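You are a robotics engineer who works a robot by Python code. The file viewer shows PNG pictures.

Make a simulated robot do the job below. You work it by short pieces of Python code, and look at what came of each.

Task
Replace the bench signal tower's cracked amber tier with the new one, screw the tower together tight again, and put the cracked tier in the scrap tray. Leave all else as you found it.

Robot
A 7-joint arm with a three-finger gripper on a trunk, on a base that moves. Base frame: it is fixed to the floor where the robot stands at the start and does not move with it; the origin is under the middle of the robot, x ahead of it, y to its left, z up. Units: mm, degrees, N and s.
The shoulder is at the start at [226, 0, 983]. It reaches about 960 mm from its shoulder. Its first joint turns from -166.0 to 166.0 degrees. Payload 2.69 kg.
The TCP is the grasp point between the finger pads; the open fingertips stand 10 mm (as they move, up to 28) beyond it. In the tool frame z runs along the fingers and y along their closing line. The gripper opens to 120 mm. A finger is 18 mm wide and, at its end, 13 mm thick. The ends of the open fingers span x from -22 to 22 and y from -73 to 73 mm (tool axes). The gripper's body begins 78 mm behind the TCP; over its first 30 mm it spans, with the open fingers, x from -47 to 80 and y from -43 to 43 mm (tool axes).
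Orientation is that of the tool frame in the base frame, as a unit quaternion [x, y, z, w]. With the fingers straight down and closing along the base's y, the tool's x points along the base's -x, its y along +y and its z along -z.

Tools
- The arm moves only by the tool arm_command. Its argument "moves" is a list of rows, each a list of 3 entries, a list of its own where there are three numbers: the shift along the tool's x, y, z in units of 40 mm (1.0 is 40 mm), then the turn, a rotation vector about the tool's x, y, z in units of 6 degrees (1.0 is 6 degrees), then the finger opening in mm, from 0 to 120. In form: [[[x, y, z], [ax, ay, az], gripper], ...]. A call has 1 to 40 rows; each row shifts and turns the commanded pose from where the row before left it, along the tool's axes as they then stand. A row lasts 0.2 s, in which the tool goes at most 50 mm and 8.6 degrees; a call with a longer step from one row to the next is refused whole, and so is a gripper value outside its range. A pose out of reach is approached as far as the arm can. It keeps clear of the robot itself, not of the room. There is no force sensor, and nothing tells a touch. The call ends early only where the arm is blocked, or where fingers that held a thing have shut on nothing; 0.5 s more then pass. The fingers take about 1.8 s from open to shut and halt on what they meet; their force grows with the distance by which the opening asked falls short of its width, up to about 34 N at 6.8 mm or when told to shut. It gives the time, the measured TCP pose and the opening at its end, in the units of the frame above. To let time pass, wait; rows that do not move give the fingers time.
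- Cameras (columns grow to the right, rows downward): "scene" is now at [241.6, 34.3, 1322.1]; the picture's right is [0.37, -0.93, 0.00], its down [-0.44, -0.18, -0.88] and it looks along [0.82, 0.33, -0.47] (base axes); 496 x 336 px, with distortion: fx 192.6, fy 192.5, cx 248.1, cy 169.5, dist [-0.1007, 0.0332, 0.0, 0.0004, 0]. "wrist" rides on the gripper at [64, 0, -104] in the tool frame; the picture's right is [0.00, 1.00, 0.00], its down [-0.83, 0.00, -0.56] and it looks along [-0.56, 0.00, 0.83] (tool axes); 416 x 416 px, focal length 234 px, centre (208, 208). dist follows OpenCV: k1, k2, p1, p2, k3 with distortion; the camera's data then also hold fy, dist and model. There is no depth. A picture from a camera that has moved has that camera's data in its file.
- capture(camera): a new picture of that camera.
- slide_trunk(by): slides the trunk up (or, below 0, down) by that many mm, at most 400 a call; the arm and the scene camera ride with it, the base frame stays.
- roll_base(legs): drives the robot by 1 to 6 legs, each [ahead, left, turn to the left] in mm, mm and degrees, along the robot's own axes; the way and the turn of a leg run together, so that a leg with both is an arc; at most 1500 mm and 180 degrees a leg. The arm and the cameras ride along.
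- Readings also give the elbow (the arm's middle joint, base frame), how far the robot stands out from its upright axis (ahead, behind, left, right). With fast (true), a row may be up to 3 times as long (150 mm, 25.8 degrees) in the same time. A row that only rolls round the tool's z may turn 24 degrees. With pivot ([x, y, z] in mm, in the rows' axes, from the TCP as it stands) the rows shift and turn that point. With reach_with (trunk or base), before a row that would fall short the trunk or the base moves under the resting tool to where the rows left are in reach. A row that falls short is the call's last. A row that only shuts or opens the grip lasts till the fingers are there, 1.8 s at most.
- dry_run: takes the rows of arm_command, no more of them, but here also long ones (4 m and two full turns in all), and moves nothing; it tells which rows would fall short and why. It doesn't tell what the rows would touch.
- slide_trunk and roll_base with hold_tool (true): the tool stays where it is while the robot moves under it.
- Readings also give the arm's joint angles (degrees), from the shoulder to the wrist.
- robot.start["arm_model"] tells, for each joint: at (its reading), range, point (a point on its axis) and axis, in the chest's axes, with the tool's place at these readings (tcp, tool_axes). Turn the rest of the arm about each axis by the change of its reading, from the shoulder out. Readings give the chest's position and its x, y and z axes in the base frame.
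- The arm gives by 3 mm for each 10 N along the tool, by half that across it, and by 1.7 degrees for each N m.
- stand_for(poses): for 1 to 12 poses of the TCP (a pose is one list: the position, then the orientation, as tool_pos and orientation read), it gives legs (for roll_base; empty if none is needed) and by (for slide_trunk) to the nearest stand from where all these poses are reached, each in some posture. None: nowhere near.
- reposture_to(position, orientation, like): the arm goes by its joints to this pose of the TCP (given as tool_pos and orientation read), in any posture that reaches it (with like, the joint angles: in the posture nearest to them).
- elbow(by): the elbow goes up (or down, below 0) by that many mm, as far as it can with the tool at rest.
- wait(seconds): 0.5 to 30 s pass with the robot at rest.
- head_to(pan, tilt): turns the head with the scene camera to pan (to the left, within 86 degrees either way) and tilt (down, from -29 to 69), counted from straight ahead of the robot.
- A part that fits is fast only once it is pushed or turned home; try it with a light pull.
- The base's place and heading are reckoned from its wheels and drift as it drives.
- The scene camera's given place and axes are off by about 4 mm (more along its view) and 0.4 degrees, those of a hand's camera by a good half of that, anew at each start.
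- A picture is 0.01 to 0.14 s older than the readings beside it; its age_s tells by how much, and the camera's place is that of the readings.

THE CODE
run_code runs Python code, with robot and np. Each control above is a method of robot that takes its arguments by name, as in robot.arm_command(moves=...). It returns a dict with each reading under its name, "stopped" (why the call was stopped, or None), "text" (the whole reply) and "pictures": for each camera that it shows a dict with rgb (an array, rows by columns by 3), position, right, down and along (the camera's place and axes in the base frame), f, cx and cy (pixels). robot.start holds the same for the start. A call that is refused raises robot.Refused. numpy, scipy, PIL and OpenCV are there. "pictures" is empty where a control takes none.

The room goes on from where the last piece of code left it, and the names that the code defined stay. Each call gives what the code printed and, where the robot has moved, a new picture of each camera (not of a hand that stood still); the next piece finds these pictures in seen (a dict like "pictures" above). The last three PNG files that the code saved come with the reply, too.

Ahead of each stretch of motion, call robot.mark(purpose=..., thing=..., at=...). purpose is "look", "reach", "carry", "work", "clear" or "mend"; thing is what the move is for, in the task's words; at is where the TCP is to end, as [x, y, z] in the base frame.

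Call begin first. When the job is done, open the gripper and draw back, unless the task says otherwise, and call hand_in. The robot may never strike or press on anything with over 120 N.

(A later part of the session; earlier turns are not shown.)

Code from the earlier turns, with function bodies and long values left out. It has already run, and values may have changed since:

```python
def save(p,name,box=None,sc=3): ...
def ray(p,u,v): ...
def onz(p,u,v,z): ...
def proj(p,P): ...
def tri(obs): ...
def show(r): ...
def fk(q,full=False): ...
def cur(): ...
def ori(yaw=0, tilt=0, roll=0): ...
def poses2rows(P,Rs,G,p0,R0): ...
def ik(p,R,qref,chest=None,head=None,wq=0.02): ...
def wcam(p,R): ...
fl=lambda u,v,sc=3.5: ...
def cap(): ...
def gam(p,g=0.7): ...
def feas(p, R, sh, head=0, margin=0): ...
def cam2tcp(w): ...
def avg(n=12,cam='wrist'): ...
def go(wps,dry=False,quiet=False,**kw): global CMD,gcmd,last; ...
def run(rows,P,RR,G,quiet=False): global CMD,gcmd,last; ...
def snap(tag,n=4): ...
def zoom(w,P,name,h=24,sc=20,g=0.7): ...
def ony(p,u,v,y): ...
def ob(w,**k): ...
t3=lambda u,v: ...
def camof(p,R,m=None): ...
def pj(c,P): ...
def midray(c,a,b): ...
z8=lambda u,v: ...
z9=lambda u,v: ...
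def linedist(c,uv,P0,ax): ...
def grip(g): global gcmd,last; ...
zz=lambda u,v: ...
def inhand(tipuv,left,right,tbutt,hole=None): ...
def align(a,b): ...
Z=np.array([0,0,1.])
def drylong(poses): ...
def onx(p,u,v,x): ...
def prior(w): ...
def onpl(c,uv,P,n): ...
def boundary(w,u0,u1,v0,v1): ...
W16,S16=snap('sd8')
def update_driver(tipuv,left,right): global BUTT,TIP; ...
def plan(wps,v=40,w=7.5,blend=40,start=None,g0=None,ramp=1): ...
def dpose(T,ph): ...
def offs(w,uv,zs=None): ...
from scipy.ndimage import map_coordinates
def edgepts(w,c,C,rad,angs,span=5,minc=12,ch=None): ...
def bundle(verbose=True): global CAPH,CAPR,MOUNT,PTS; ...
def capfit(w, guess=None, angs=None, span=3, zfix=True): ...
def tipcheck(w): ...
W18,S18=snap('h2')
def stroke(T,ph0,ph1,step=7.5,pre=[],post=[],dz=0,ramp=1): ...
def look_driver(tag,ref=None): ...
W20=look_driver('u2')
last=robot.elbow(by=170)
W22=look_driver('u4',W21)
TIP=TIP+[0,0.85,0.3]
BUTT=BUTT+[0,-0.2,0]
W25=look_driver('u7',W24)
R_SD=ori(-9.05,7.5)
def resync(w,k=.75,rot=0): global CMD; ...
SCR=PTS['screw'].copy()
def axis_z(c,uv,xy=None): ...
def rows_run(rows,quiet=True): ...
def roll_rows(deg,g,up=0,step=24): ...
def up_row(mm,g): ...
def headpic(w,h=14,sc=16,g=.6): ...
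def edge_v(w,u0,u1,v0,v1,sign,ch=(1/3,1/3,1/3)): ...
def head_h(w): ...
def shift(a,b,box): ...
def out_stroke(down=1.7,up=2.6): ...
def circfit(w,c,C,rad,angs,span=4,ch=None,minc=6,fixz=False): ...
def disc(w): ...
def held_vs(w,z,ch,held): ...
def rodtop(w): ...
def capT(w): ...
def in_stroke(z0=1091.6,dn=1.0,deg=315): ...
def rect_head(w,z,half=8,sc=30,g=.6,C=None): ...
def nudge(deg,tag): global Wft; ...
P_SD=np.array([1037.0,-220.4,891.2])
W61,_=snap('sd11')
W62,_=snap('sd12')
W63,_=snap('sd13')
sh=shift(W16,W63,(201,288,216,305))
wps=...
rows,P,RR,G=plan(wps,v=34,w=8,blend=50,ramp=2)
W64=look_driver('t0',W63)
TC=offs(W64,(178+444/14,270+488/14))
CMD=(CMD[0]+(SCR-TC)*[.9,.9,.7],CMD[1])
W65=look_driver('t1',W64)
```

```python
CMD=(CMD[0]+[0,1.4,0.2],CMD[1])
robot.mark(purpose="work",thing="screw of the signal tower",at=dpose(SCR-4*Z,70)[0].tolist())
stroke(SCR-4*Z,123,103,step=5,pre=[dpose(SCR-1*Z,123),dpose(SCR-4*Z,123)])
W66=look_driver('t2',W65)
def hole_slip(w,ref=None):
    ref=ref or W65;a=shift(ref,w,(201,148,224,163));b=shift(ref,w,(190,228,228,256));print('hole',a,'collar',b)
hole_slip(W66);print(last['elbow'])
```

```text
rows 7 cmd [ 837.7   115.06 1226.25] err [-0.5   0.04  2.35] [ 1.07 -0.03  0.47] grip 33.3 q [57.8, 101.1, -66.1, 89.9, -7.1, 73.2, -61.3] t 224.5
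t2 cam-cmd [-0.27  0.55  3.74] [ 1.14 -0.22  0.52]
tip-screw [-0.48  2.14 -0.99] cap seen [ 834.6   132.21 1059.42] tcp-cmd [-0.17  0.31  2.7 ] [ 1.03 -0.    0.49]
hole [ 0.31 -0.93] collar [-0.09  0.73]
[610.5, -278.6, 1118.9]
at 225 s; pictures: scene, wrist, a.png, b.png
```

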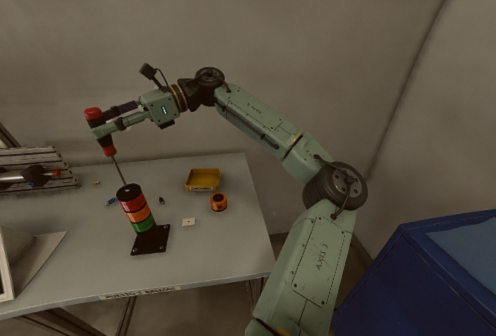

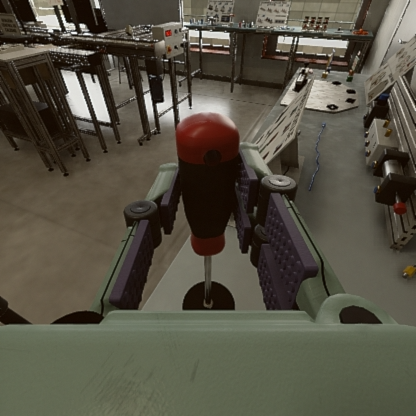

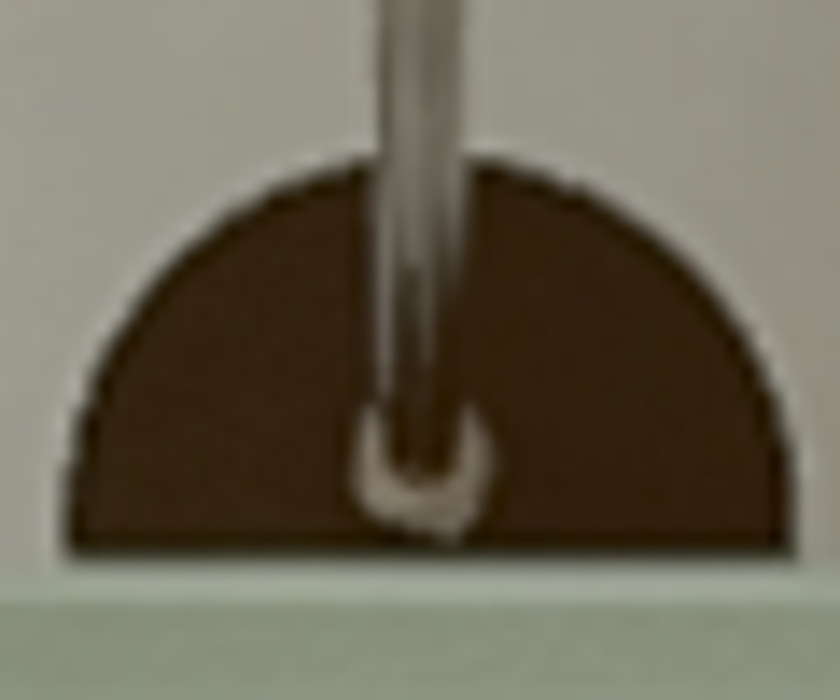

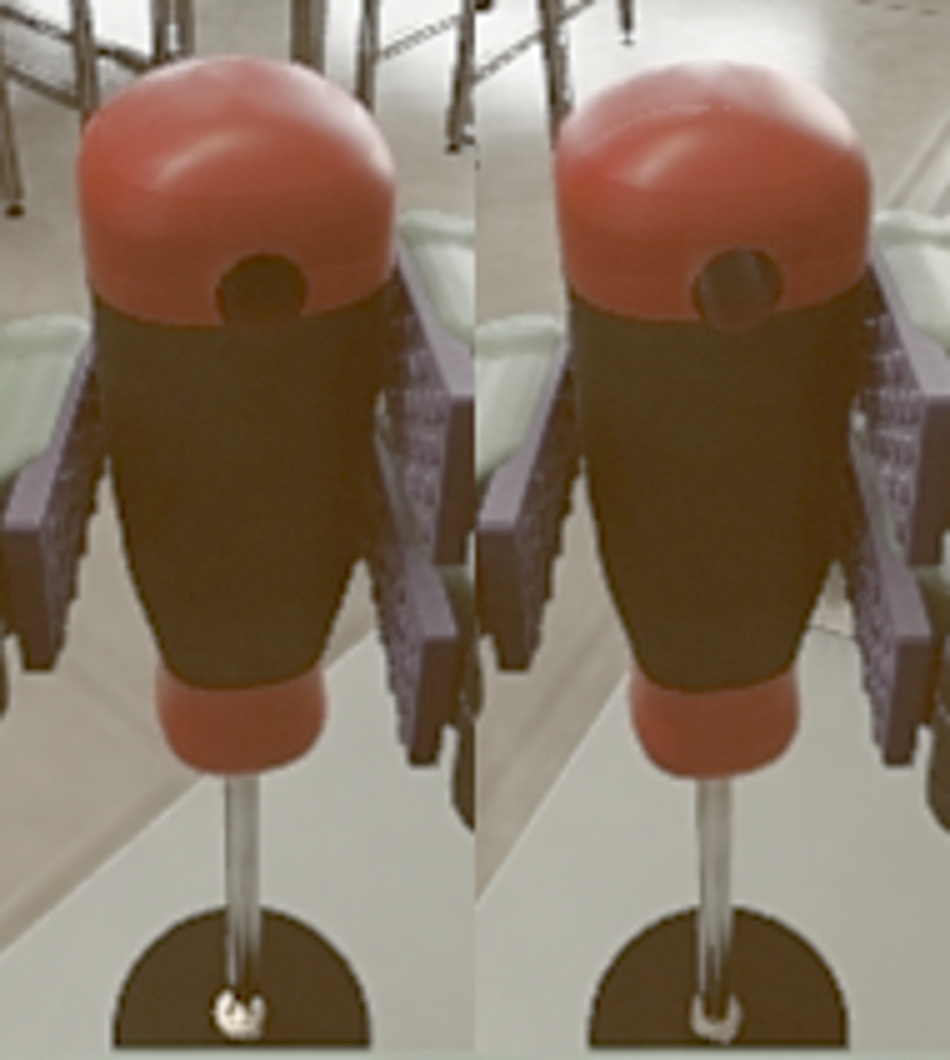

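```python
stroke(SCR-4*Z,103,91,step=4)
W67=look_driver('t3',W66);hole_slip(W67);print(last['elbow'])
```

```text
rows 4 cmd [ 834.3   114.73 1226.25] err [-1.   -0.23  2.85] [ 0.74 -0.47  0.72] grip 33.3 q [66.1, 102.7, -65.3, 100.2, -8.7, 59.5, -57.7] t 225.6
t3 cam-cmd [-0.77  1.93  2.63] [ 0.82 -0.75  0.7 ]
tip-screw [-0.07  2.41 -1.34] cap seen [ 834.94  131.67 1059.42] tcp-cmd [-0.67  0.84  2.43] [ 0.74 -0.45  0.7 ]
hole [ 0.67 -1.44] collar [0.01 0.76]
[567.9, -306.6, 1130.3]
at 226 s; pictures: scene, wrist, a.png, b.png
```

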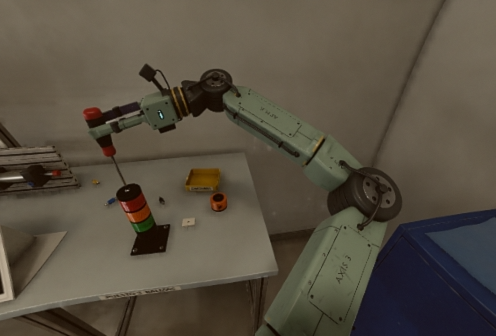

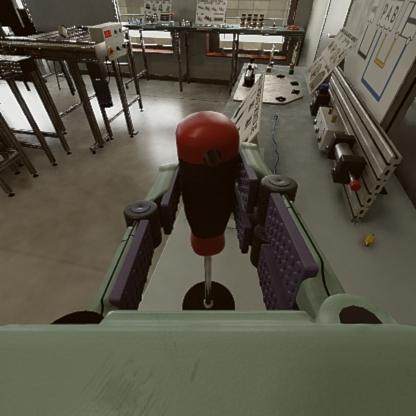

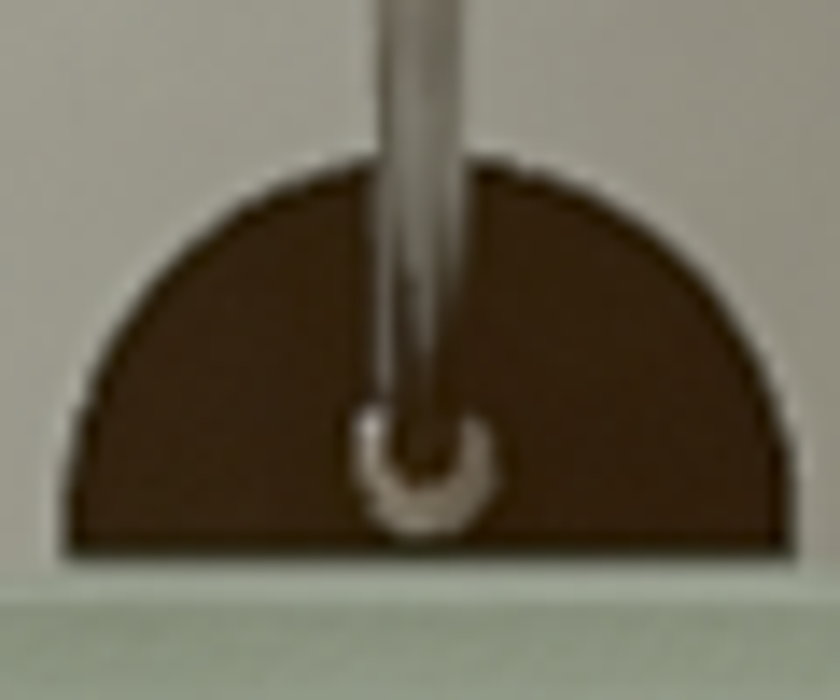

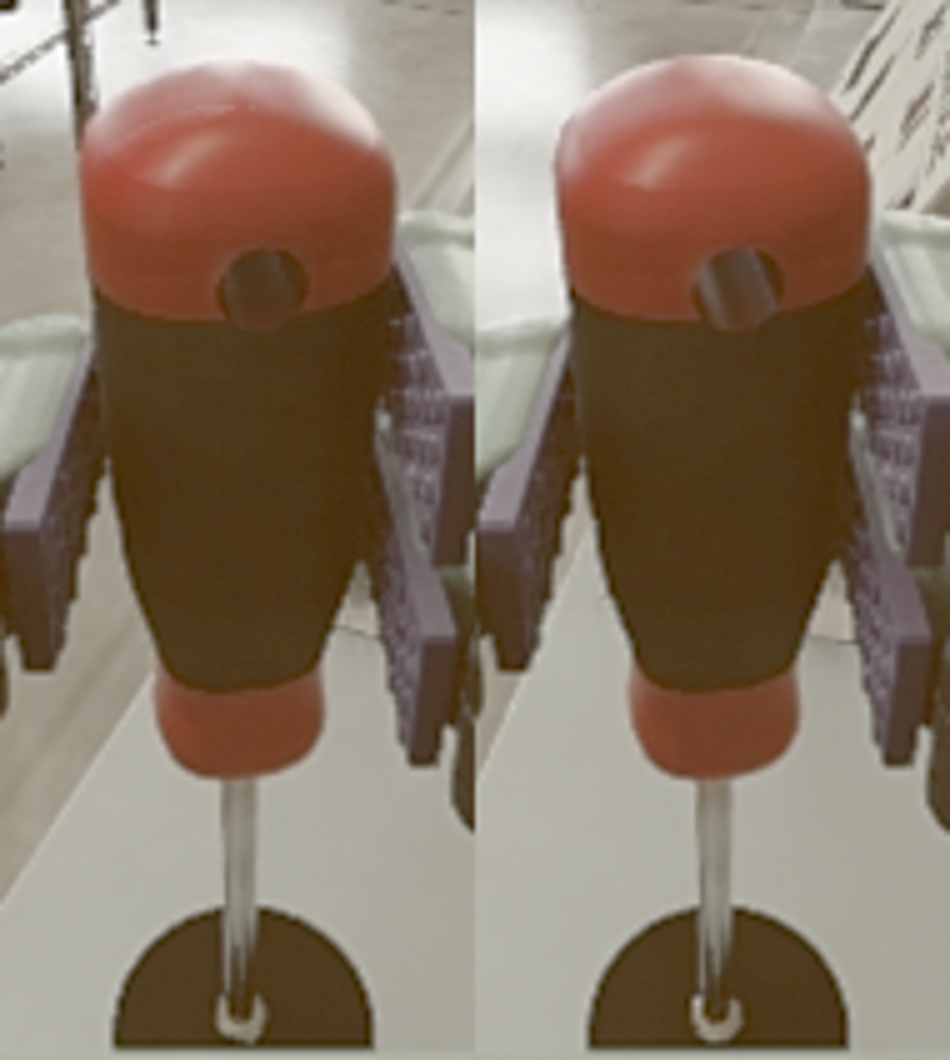

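```python
stroke(SCR-4.3*Z,91,79,step=4)
W68=look_driver('t4',W67);hole_slip(W68);print(last['elbow'])
```

```text
rows 4 cmd [ 830.9   115.12 1225.95] err [-0.5  -0.72  3.05] [ 0.83 -0.46  0.49] grip 33.3 q [74.3, 105.7, -64.4, 110.0, -9.9, 45.3, -52.7] t 226.8
t4 cam-cmd [1.51 1.26 1.77] [ 0.9  -0.69  0.51]
tip-screw [ 0.42  2.28 -1.64] cap seen [ 835.38  131.65 1059.42] tcp-cmd [0.35 0.31 2.37] [ 0.86 -0.4   0.5 ]
hole [-4.6   1.57] collar [0.  0.7]
[521.1, -321.1, 1149.6]
at 227 s; pictures: scene, wrist, a.png, b.png
```

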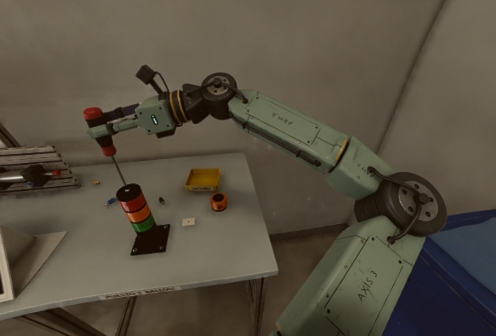

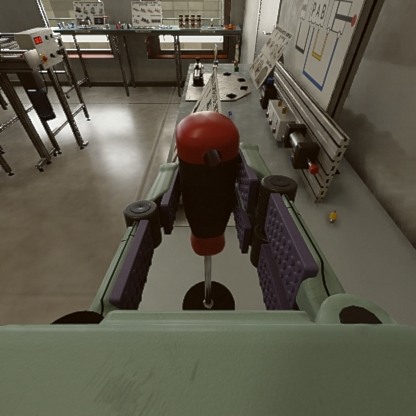

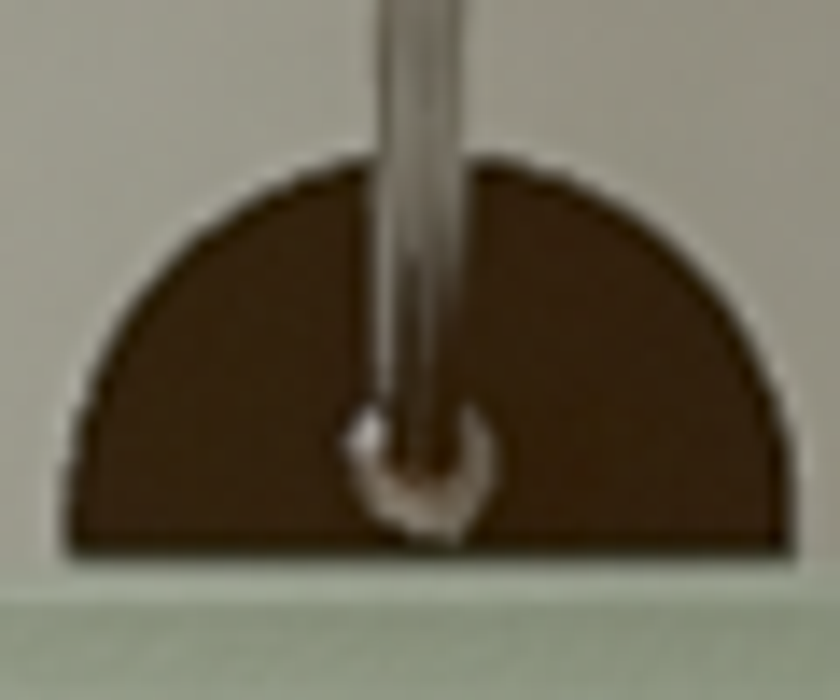

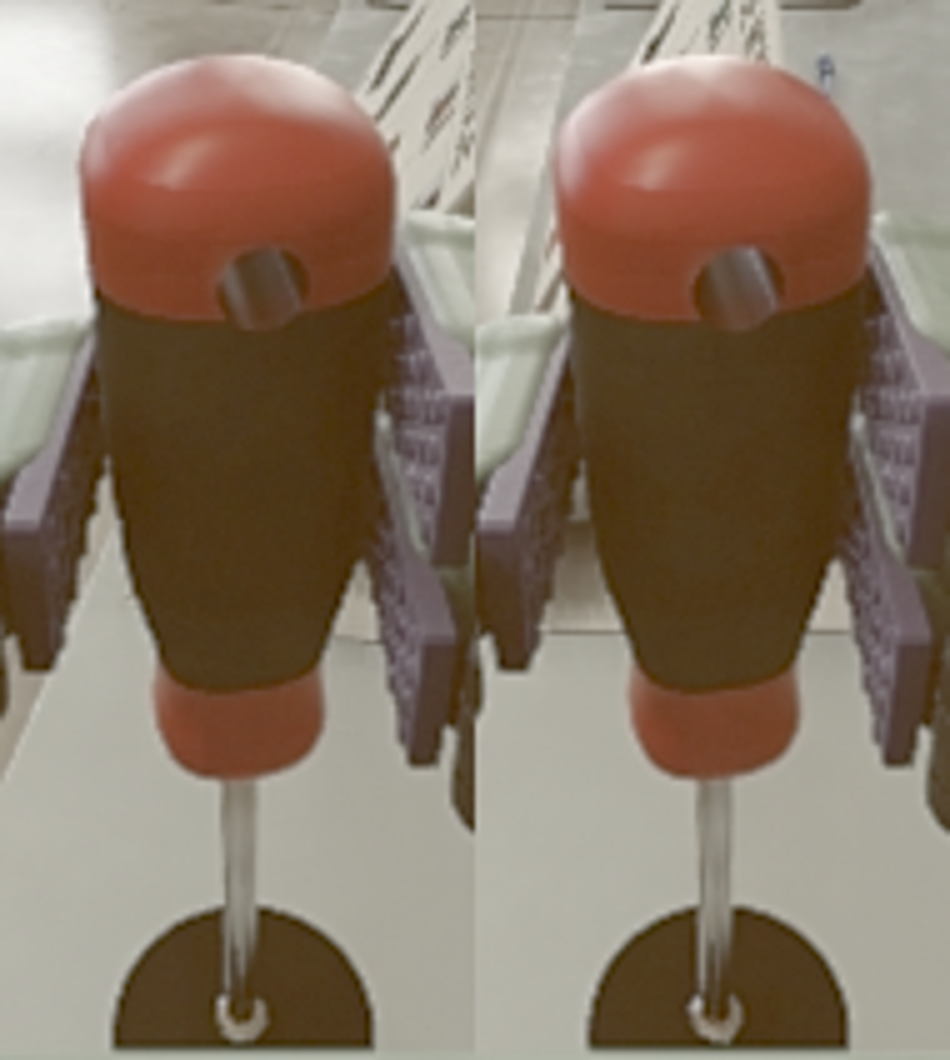

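```python
def hole_u(w):
    im=w['rgb'].astype(float);red=(im[...,0]-im[...,1])/(im.sum(2)+10);row=red[155:159].mean(0);ss=np.arange(192,234,.05);v=map_coordinates(row,[ss-.5],order=3);g=np.gradient(v)
    a=ss[np.argmin(g[:420])];b=ss[420+np.argmax(g[420:])];return round(a,2),round(b,2)
stroke(SCR-4.3*Z,79,64,step=4)
W69=look_driver('t5',W68);print([hole_u(w) for w in (W18,W20,W22,W25,W65,W66,W67,W68,W69)],last['elbow'])
```

```text
rows 5 cmd [ 826.89  116.57 1225.95] err [-0.69 -0.27  2.15] [ 0.79 -0.71  0.58] grip 33.3 q [84.2, 112.4, -62.4, 120.9, -11.3, 27.8, -44.8] t 228.0
t5 cam-cmd [-0.11  0.78  1.2 ] [ 0.68 -0.97  0.73]
tip-screw [ 1.07  2.23 -2.04] cap seen [ 835.05  131.56 1059.42] tcp-cmd [-0.22  0.38  1.94] [ 0.77 -0.72  0.66]
[(np.float64(205.85), np.float64(220.7)), (np.float64(205.85), np.float64(219.7)), (np.float64(204.25), np.float64(222.2)), (np.float64(200.8), np.float64(218.85)), (np.float64(201.85), np.float64(220.0)), (np.float64(205.0), np.float64(220.05)), (np.float64(204.85), np.float64(219.6)), (np.float64(205.4), np.float64(219.95)), (np.float64(205.5), np.float64(220.6))] [458.0, -318.9, 1190.1]
at 228 s; pictures: scene, wrist, a.png, b.png
```

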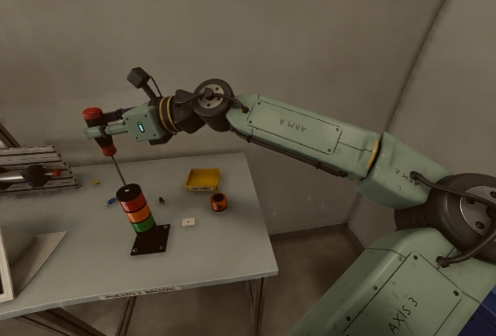

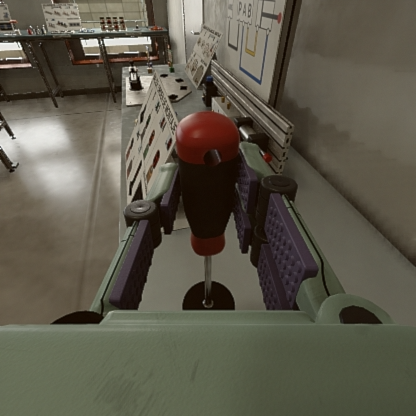

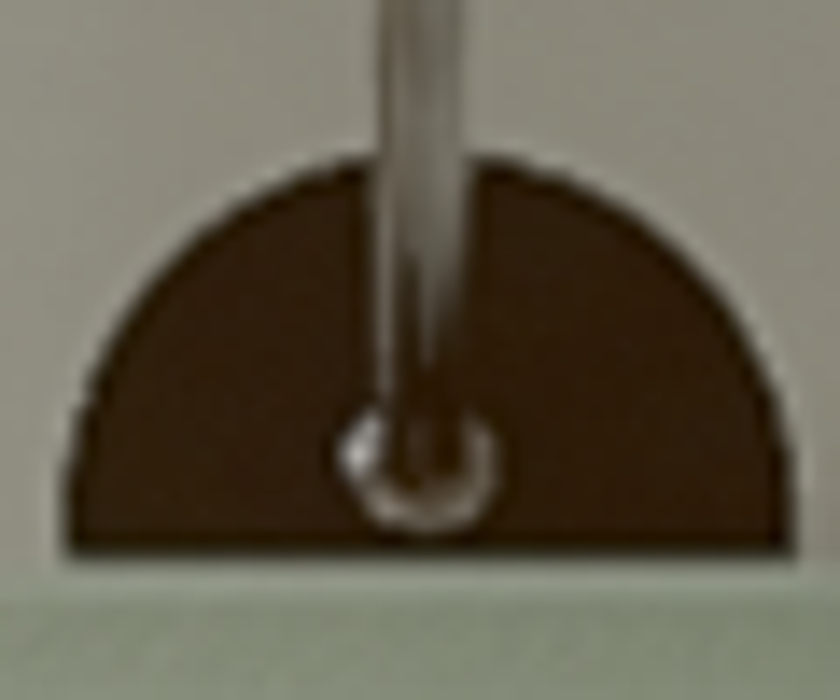

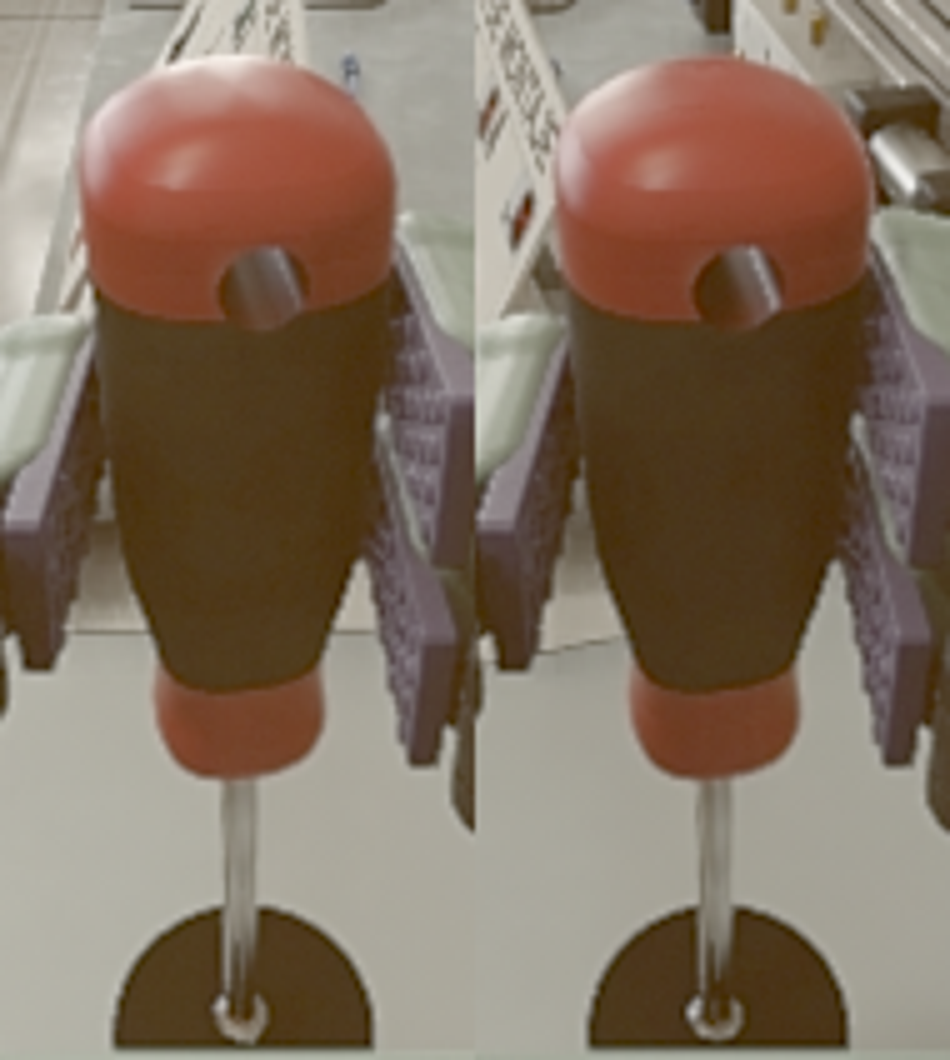

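```python
stroke(SCR-4.5*Z,64,50,step=3)
W70=look_driver('t6',W69);print([hole_u(w) for w in (W69,W70)],last['elbow'])
```

```text
rows 6 cmd [ 823.6   118.83 1225.75] err [ 1.1  -0.33  3.45] [ 0.23 -0.84  0.94] grip 33.3 q [78.7, 101.1, -51.8, 129.4, -73.8, 32.0, 17.7] t 230.6
t6 cam-cmd [-0.46  1.22  2.8 ] [ 0.17 -1.02  1.11]
tip-screw [ 0.51  0.75 -1.32] cap seen [ 836.17  131.57 1059.42] tcp-cmd [0.1  0.26 2.95] [ 0.26 -0.82  1.  ]
[(np.float64(205.5), np.float64(220.6)), (np.float64(206.05), np.float64(220.65))] [492.1, -337.6, 1126.8]
at 231 s; pictures: scene, wrist, a.png, b.png
```

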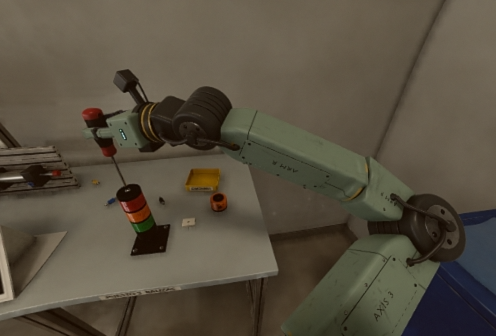

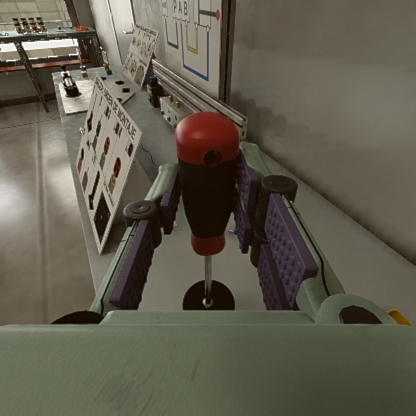

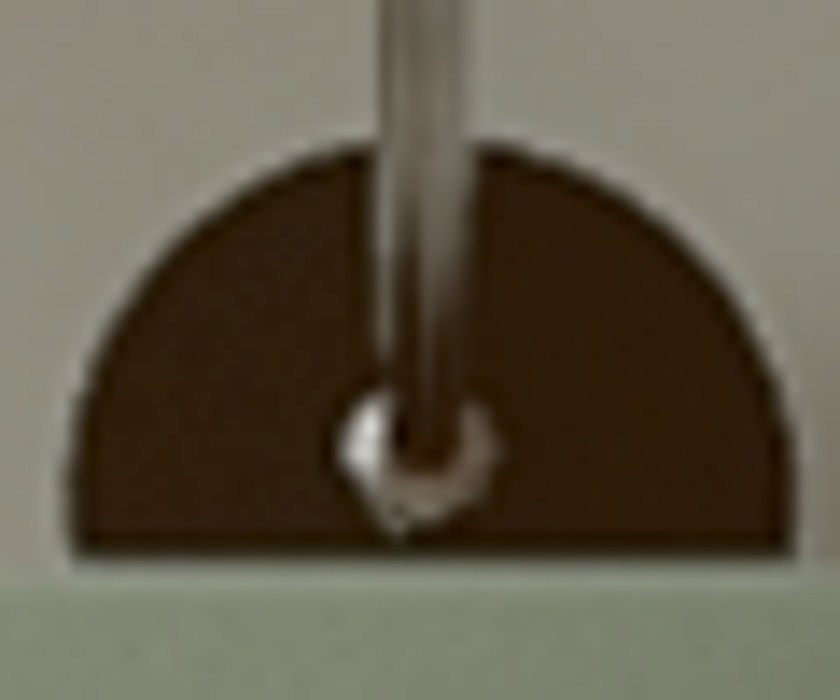

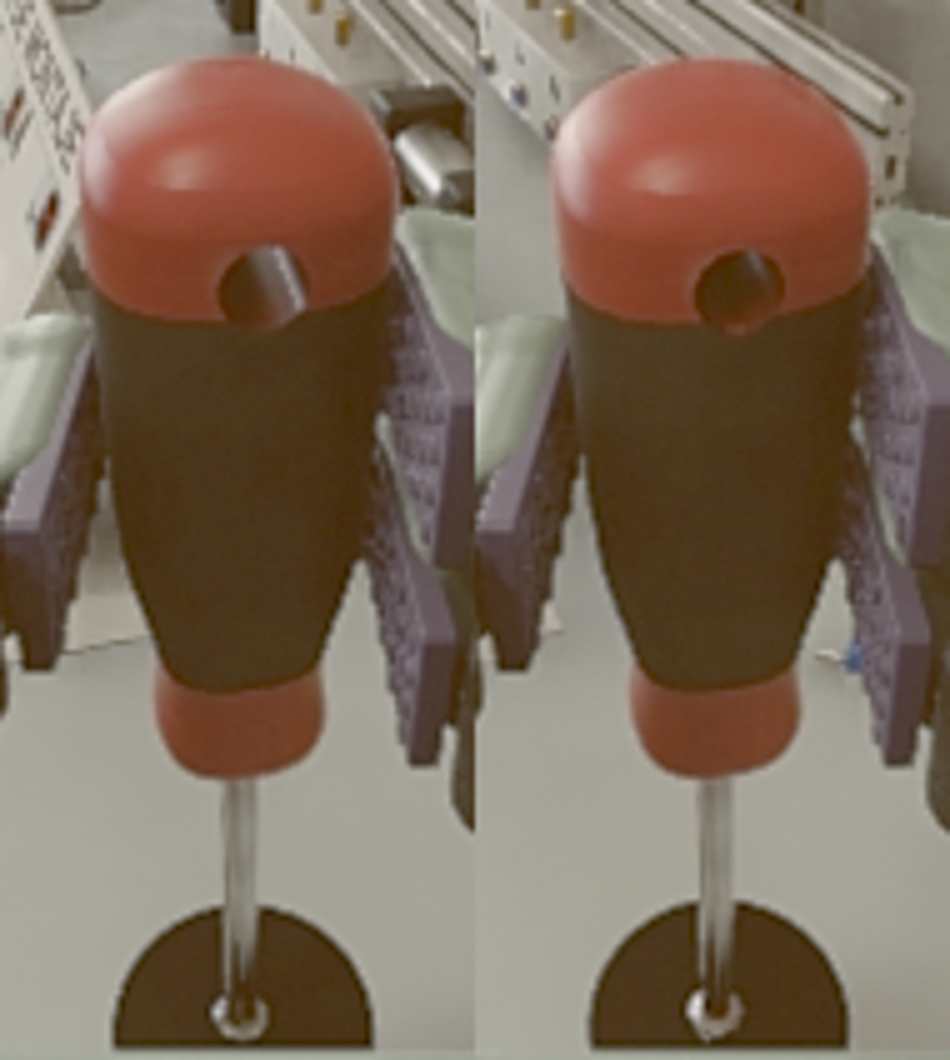

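```python
stroke(SCR-4.5*Z,50,40,step=3)
W71=look_driver('t7',W70);print([hole_u(w) for w in (W70,W71)],last['elbow'])
```

```text
rows 5 cmd [ 821.64  120.9  1225.75] err [-0.64  0.7   3.65] [ 0.03 -0.99  0.99] grip 33.3 q [83.0, 108.9, -50.5, 134.3, -93.4, 30.8, 44.9] t 231.9
t7 cam-cmd [0.02 2.07 3.16] [-0.06 -1.13  1.04]
tip-screw [ 0.74  0.63 -1.12] cap seen [ 836.06  131.93 1059.42] tcp-cmd [-0.13  1.07  3.14] [ 0.06 -0.92  0.97]
[(np.float64(206.05), np.float64(220.65)), (np.float64(206.1), np.float64(220.7))] [466.2, -328.3, 1174.6]
at 232 s; pictures: scene, wrist, a.png, b.png
```

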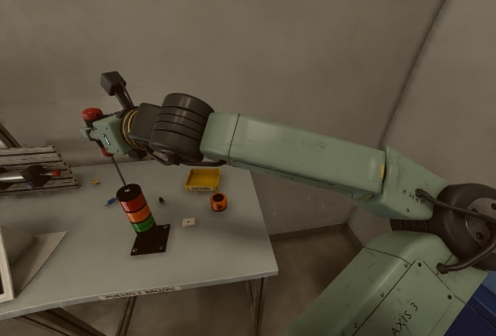

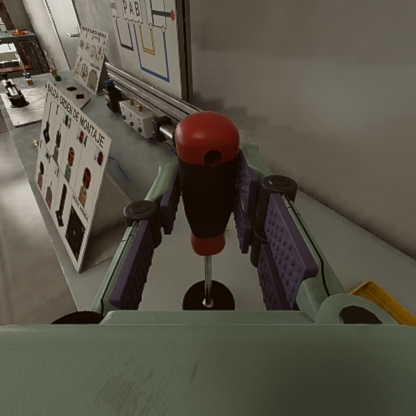

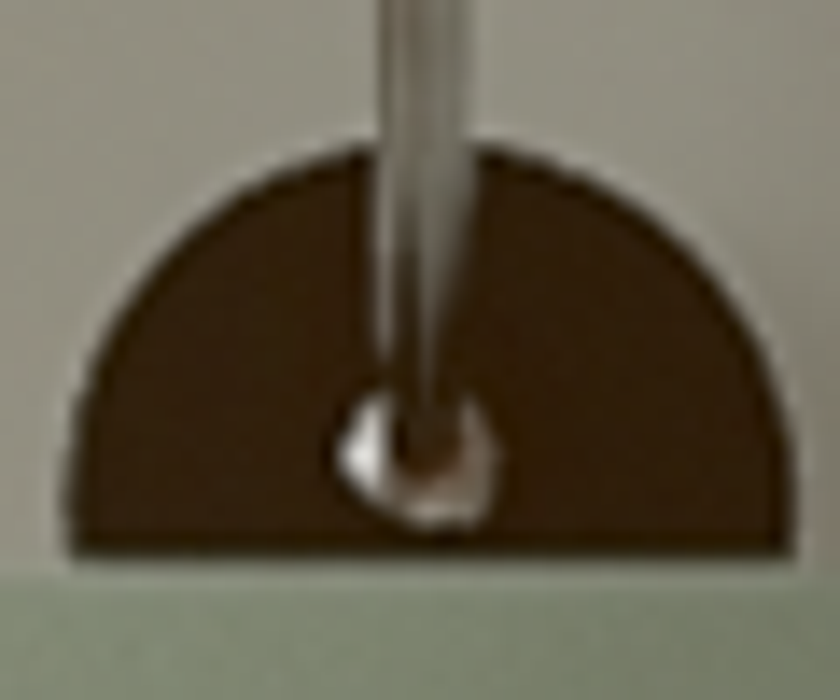

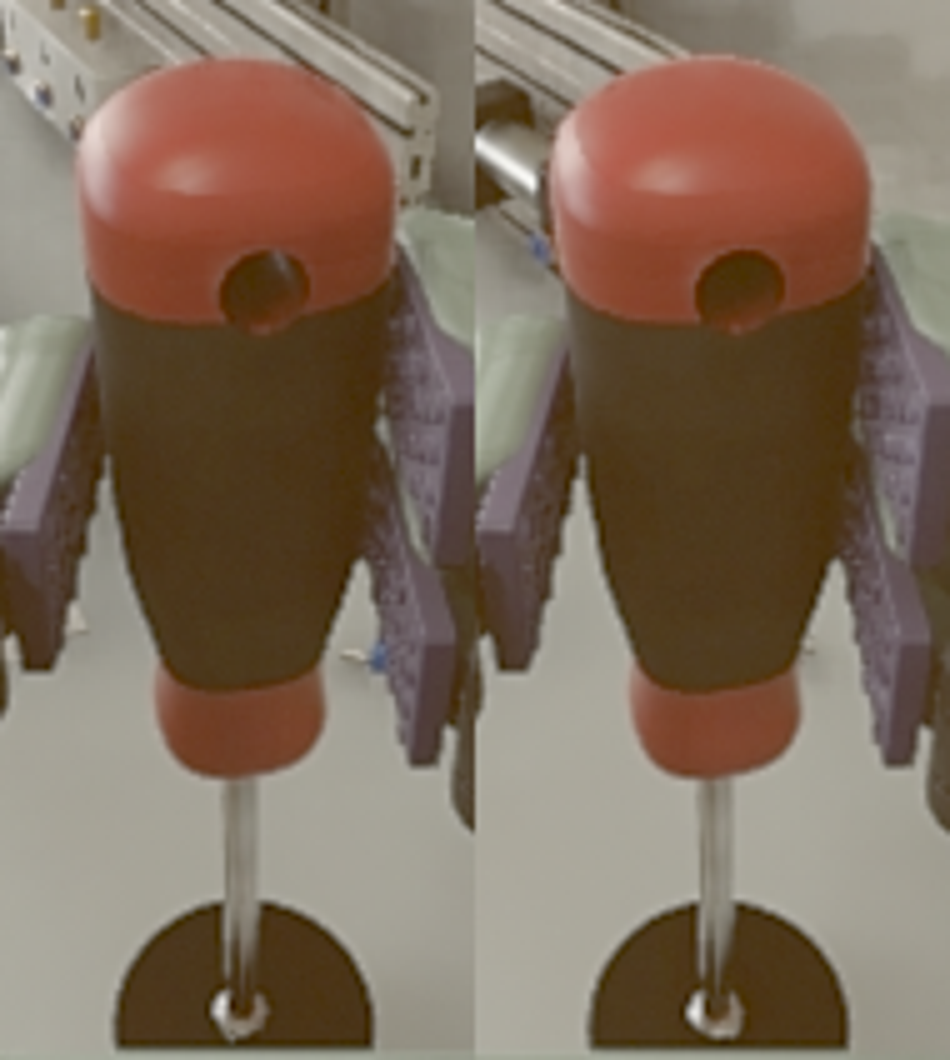

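```python
stroke(SCR-5.4*Z,40,34,step=3)
W72=look_driver('t8',W71);print([hole_u(w) for w in (W71,W72)],last['elbow'])
yw=np.degrees((prior(W72)[1]*CMD[1].inv()).as_rotvec())[2]
if yw<1.35 and hole_u(W72)[0]<206.8:
    stroke(SCR-5.4*Z,34,27,step=3.5)
    W73=look_driver('t9',W71);print([hole_u(w) for w in (W72,W73)],last['elbow'])
```

```text
rows 3 cmd [ 820.65  122.29 1224.85] err [-1.05 -0.39  3.75] [ 0.15 -0.94  1.03] grip 33.3 q [81.1, 109.5, -48.3, 136.8, -104.1, 38.4, 58.3] t 232.9
t8 cam-cmd [-1.45  0.36  3.5 ] [-0.01 -1.33  0.95]
tip-screw [ 0.89  0.69 -1.63] cap seen [ 835.08  131.4  1059.42] tcp-cmd [-1.04  0.23  3.49] [ 0.17 -0.94  1.02]
[(np.float64(206.1), np.float64(220.7)), (np.float64(206.05), np.float64(220.7))] [473.8, -323.6, 1178.5]
rows 3 cmd [ 819.68  124.03 1224.85] err [-1.88  0.47  3.05] [ 0.07 -0.93  1.67] grip 33.6 q [76.5, 109.2, -46.1, 138.6, -110.7, 50.1, 66.8] t 233.9
t9 cam-cmd [-1.89 -0.34  2.18] [-0.06 -1.04  1.62]
tip-screw [ 0.45  0.69 -2.43] cap seen [ 834.75  131.19 1059.41] tcp-cmd [-1.59  0.15  2.72] [ 0.06 -0.89  1.65]
[(np.float64(206.05), np.float64(220.7)), (np.float64(206.4), np.float64(222.55))] [497.3, -319.2, 1175.6]
at 234 s; pictures: scene, wrist, a.png, b.png
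```

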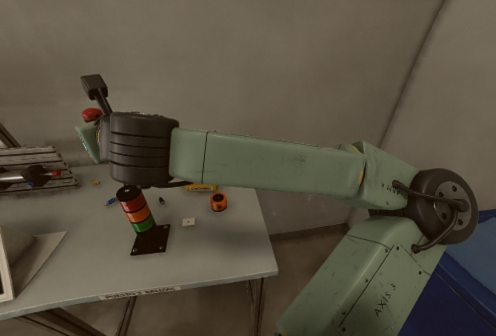

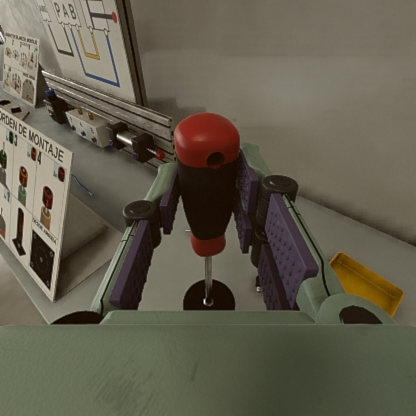

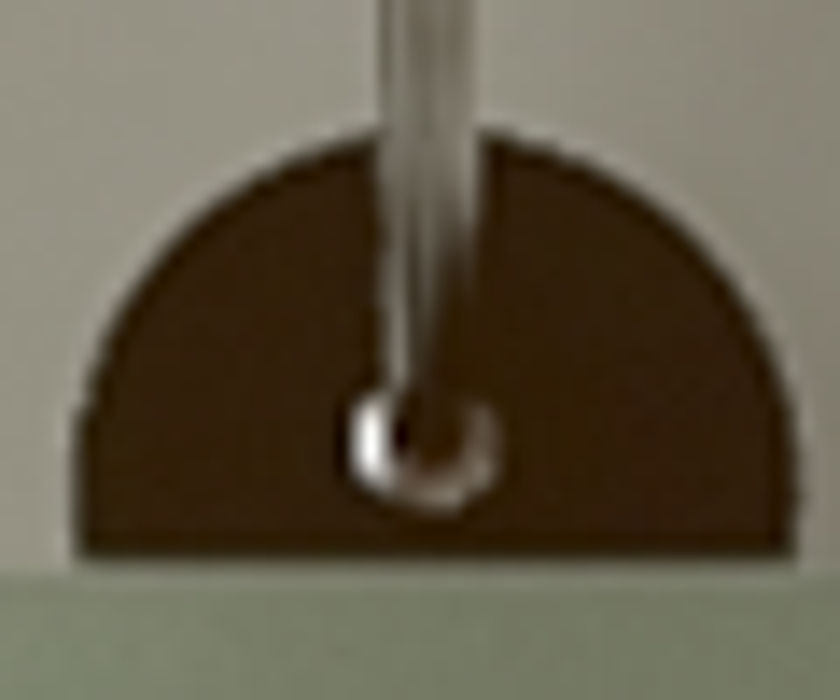

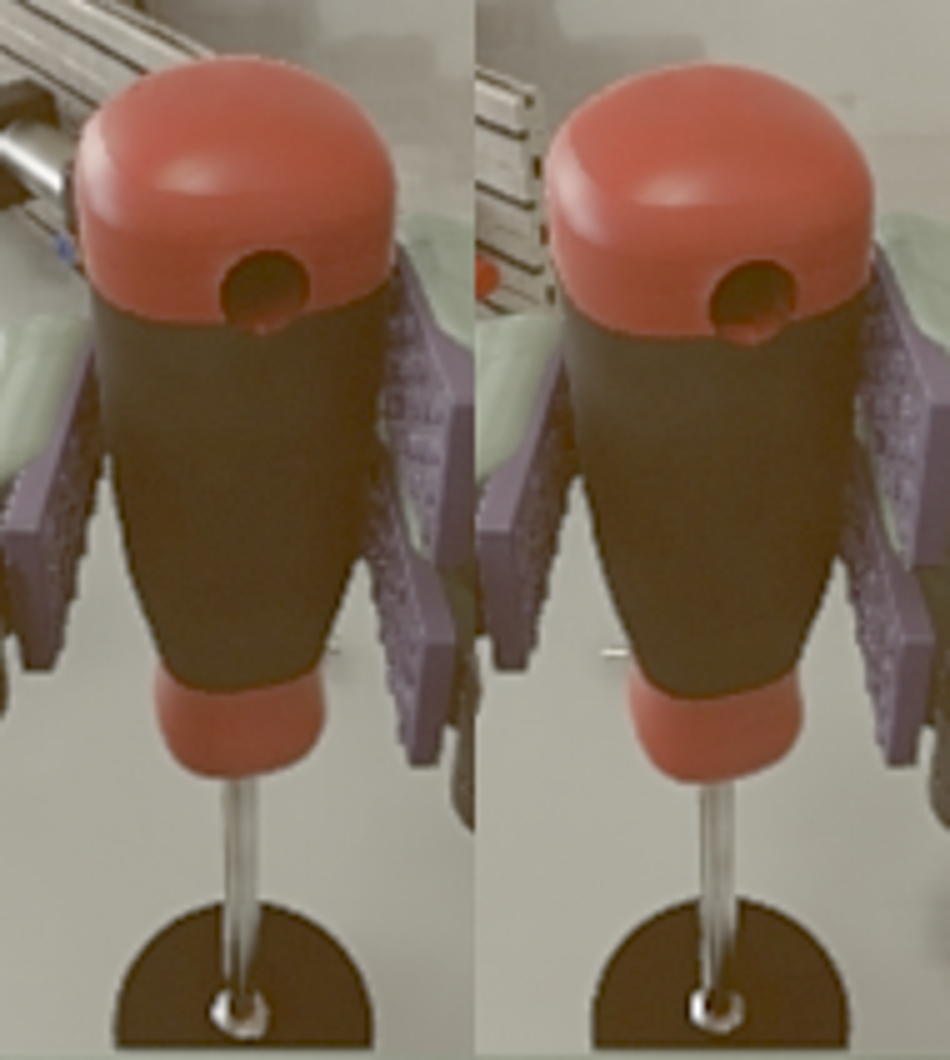

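```python
robot.mark(purpose="carry",thing="screwdriver",at=P_SD.tolist())
ps=[dpose(SCR-3.5*Z,28.3),dpose(SCR+2*Z,28.5),dpose(SCR+14*Z,28.5),dpose(SCR+24*Z,28.5)]
P=[a[0] for a in ps];RR=[a[1] for a in ps];run(poses2rows(P,RR,[0]*4,*CMD),P,RR,[0]*4)
W74=look_driver('t10',W73)
print(shift(W73,W74,(180,112,238,172)),shift(W73,W74,(192,230,226,258)))
update_driver((208.6,302.4),(174.4,140),(239.8,140))
wps=[([860,55,1264],ori(22,74,160),0),([940,-90,1110],ori(5,44,70),0),(P_SD+[-12,16,62],R_SD,0),(P_SD+8*Z,R_SD,0,16)]
rows,P,RR,G=plan(wps,v=32,w=8,blend=50,ramp=2)
print(len(rows),np.array([(p+R.apply(TIP)).round() for p,R in zip(P,RR)])[::2],robot.dry_run(moves=rows)['text'])
print(P_SD+R_SD.apply(TIP),P_SD+R_SD.apply(BUTT))
```

```text
rows 4 cmd [ 819.87  123.65 1254.25] err [-0.97 -0.05  0.05] [-0.08 -0.14 -0.25] grip 33.6 q [76.0, 111.4, -43.2, 134.6, -105.1, 51.1, 63.6] t 235.2
  elbow [500.2, -312.3, 1189.5] chest [296.4, 1.5, 1037.3]
t10 cam-cmd [-0.56  1.55 -1.  ] [-0.34 -0.35 -0.14]
tip-screw [-0.7   0.43 23.89] cap seen [ 834.95  131.33 1059.42] tcp-cmd [-0.71  0.91 -0.15] [-0.06 -0.17 -0.2 ]
[-0.13  0.42] [ 0.   -0.42]
BUTT [30.01 -0.18  8.46] TIP [-160.21    1.75   46.53] alpha 78.68240838946573
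28 [[ 840.  115. 1089.]
 [ 872.   35. 1098.]
 [ 897.  -38. 1097.]
 [ 919.  -95. 1093.]
 [ 944. -144. 1095.]
 [ 971. -185. 1101.]
 [1000. -215. 1109.]
 [1033. -233. 1111.]
 [1080. -238. 1077.]
 [1122. -238. 1036.]
 [1158. -234.  989.]
 [1182. -226.  938.]
 [1194. -236.  904.]
 [1199. -243.  879.]] every row is in reach
[1200.14 -244.61  866.38] [1008.68 -216.07  879.29]
at 235 s; pictures: scene, wrist, a.png, b.png
```

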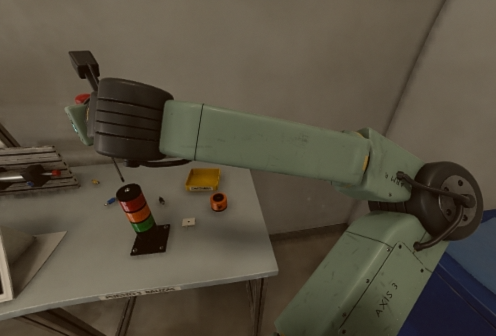

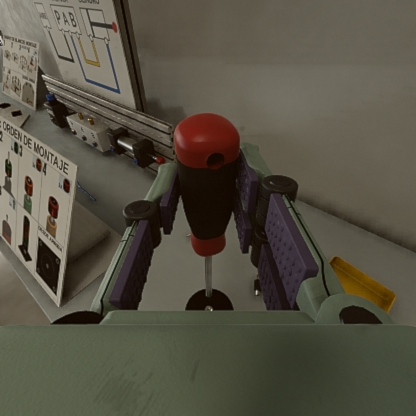

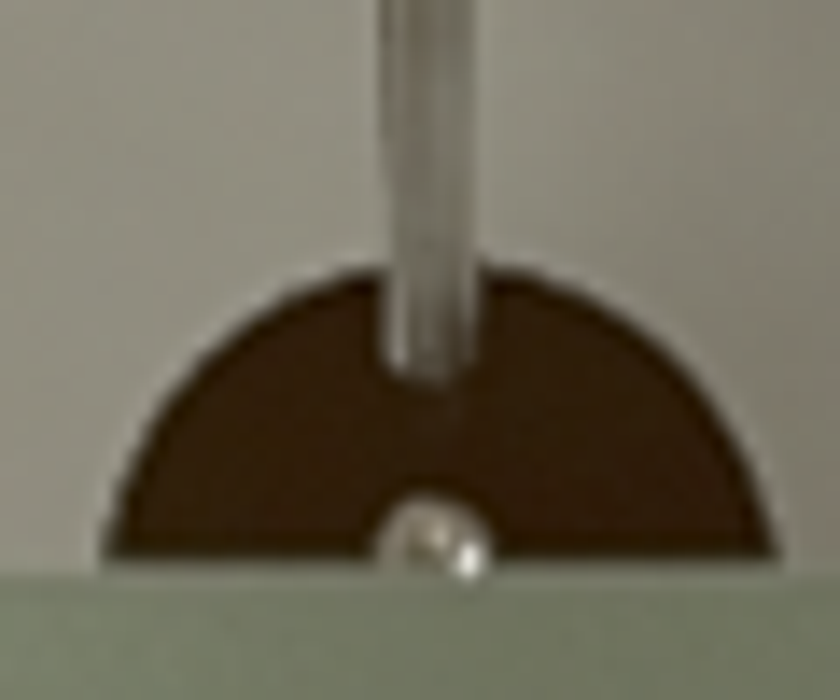

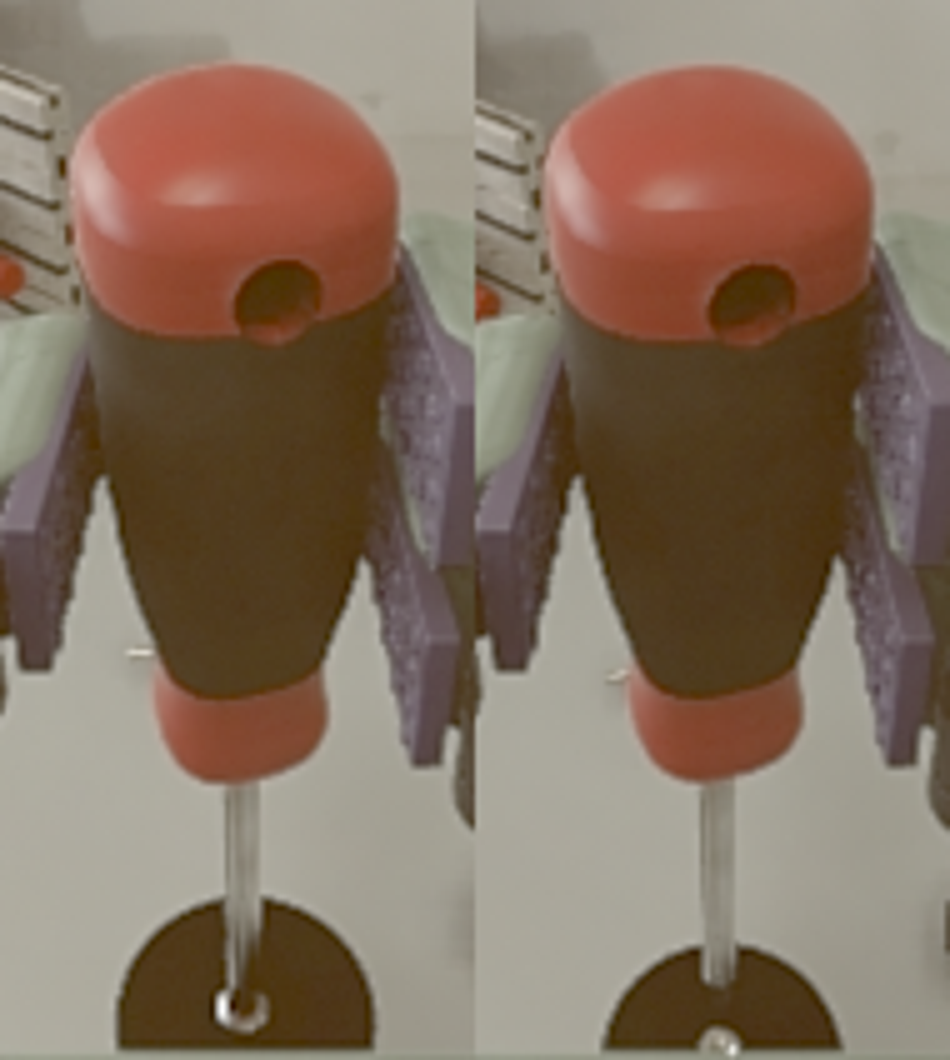

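```python
run(rows,P,RR,G)
W75,_=snap('pd4');resync(W75,.8)
go([(P_SD+[0,0,-.4],R_SD,0)],v=4.5)
W76,_=snap('pd5');resync(W76,0)
robot.mark(purpose="clear",thing="screwdriver",at=[1030,-219,950])
grip(45)
W77,S77=snap('pd6');resync(W77,0)
save(np.concatenate([gam(w,.5)[80:315,130:290] for w in (W61,W77)],1),'a.png',sc=4)
```

```text
rows 28 cmd [1037.  -220.4  899.6] err [1.1 1.4 0. ] [0.24 0.01 0.1 ] grip 33.6 q [50.4, 98.9, -88.2, 61.2, -85.5, 88.7, -159.7] t 241.1
  elbow [649.9, -250.3, 1093.8] chest [296.0, 1.4, 1037.7]
pd4 cam-cmd [ 1.15  1.06 -0.01] [0.09 0.1  0.24]
resync [1.09 0.97 0.11] [ 0.2  -0.04  0.01]
rows 3 cmd [1037.  -220.4  891.2] err [-1.  -1.   0.1] [0.24 0.01 0.1 ] grip 33.6 q [51.0, 98.2, -88.6, 62.2, -85.9, 88.0, -159.4] t 242.0
  elbow [648.5, -257.1, 1088.3] chest [295.9, 1.4, 1037.7]
pd5 cam-cmd [ 0.09 -0.26 -0.82] [ 0.06 -0.04  0.28]
resync [-0.69 -0.73 -0.6 ] [0.18 0.   0.02]
grip 44.8 None err [ 0.4 -0.7  1.4] [ 0.12 -0.1   0.09] 242.8
pd6 cam-cmd [-0.54 -1.17  1.6 ] [0.01 0.03 0.17]
resync [-0.29 -0.89  1.18] [ 0.12 -0.12  0.02]
at 243 s; pictures: scene, wrist, a.png
```

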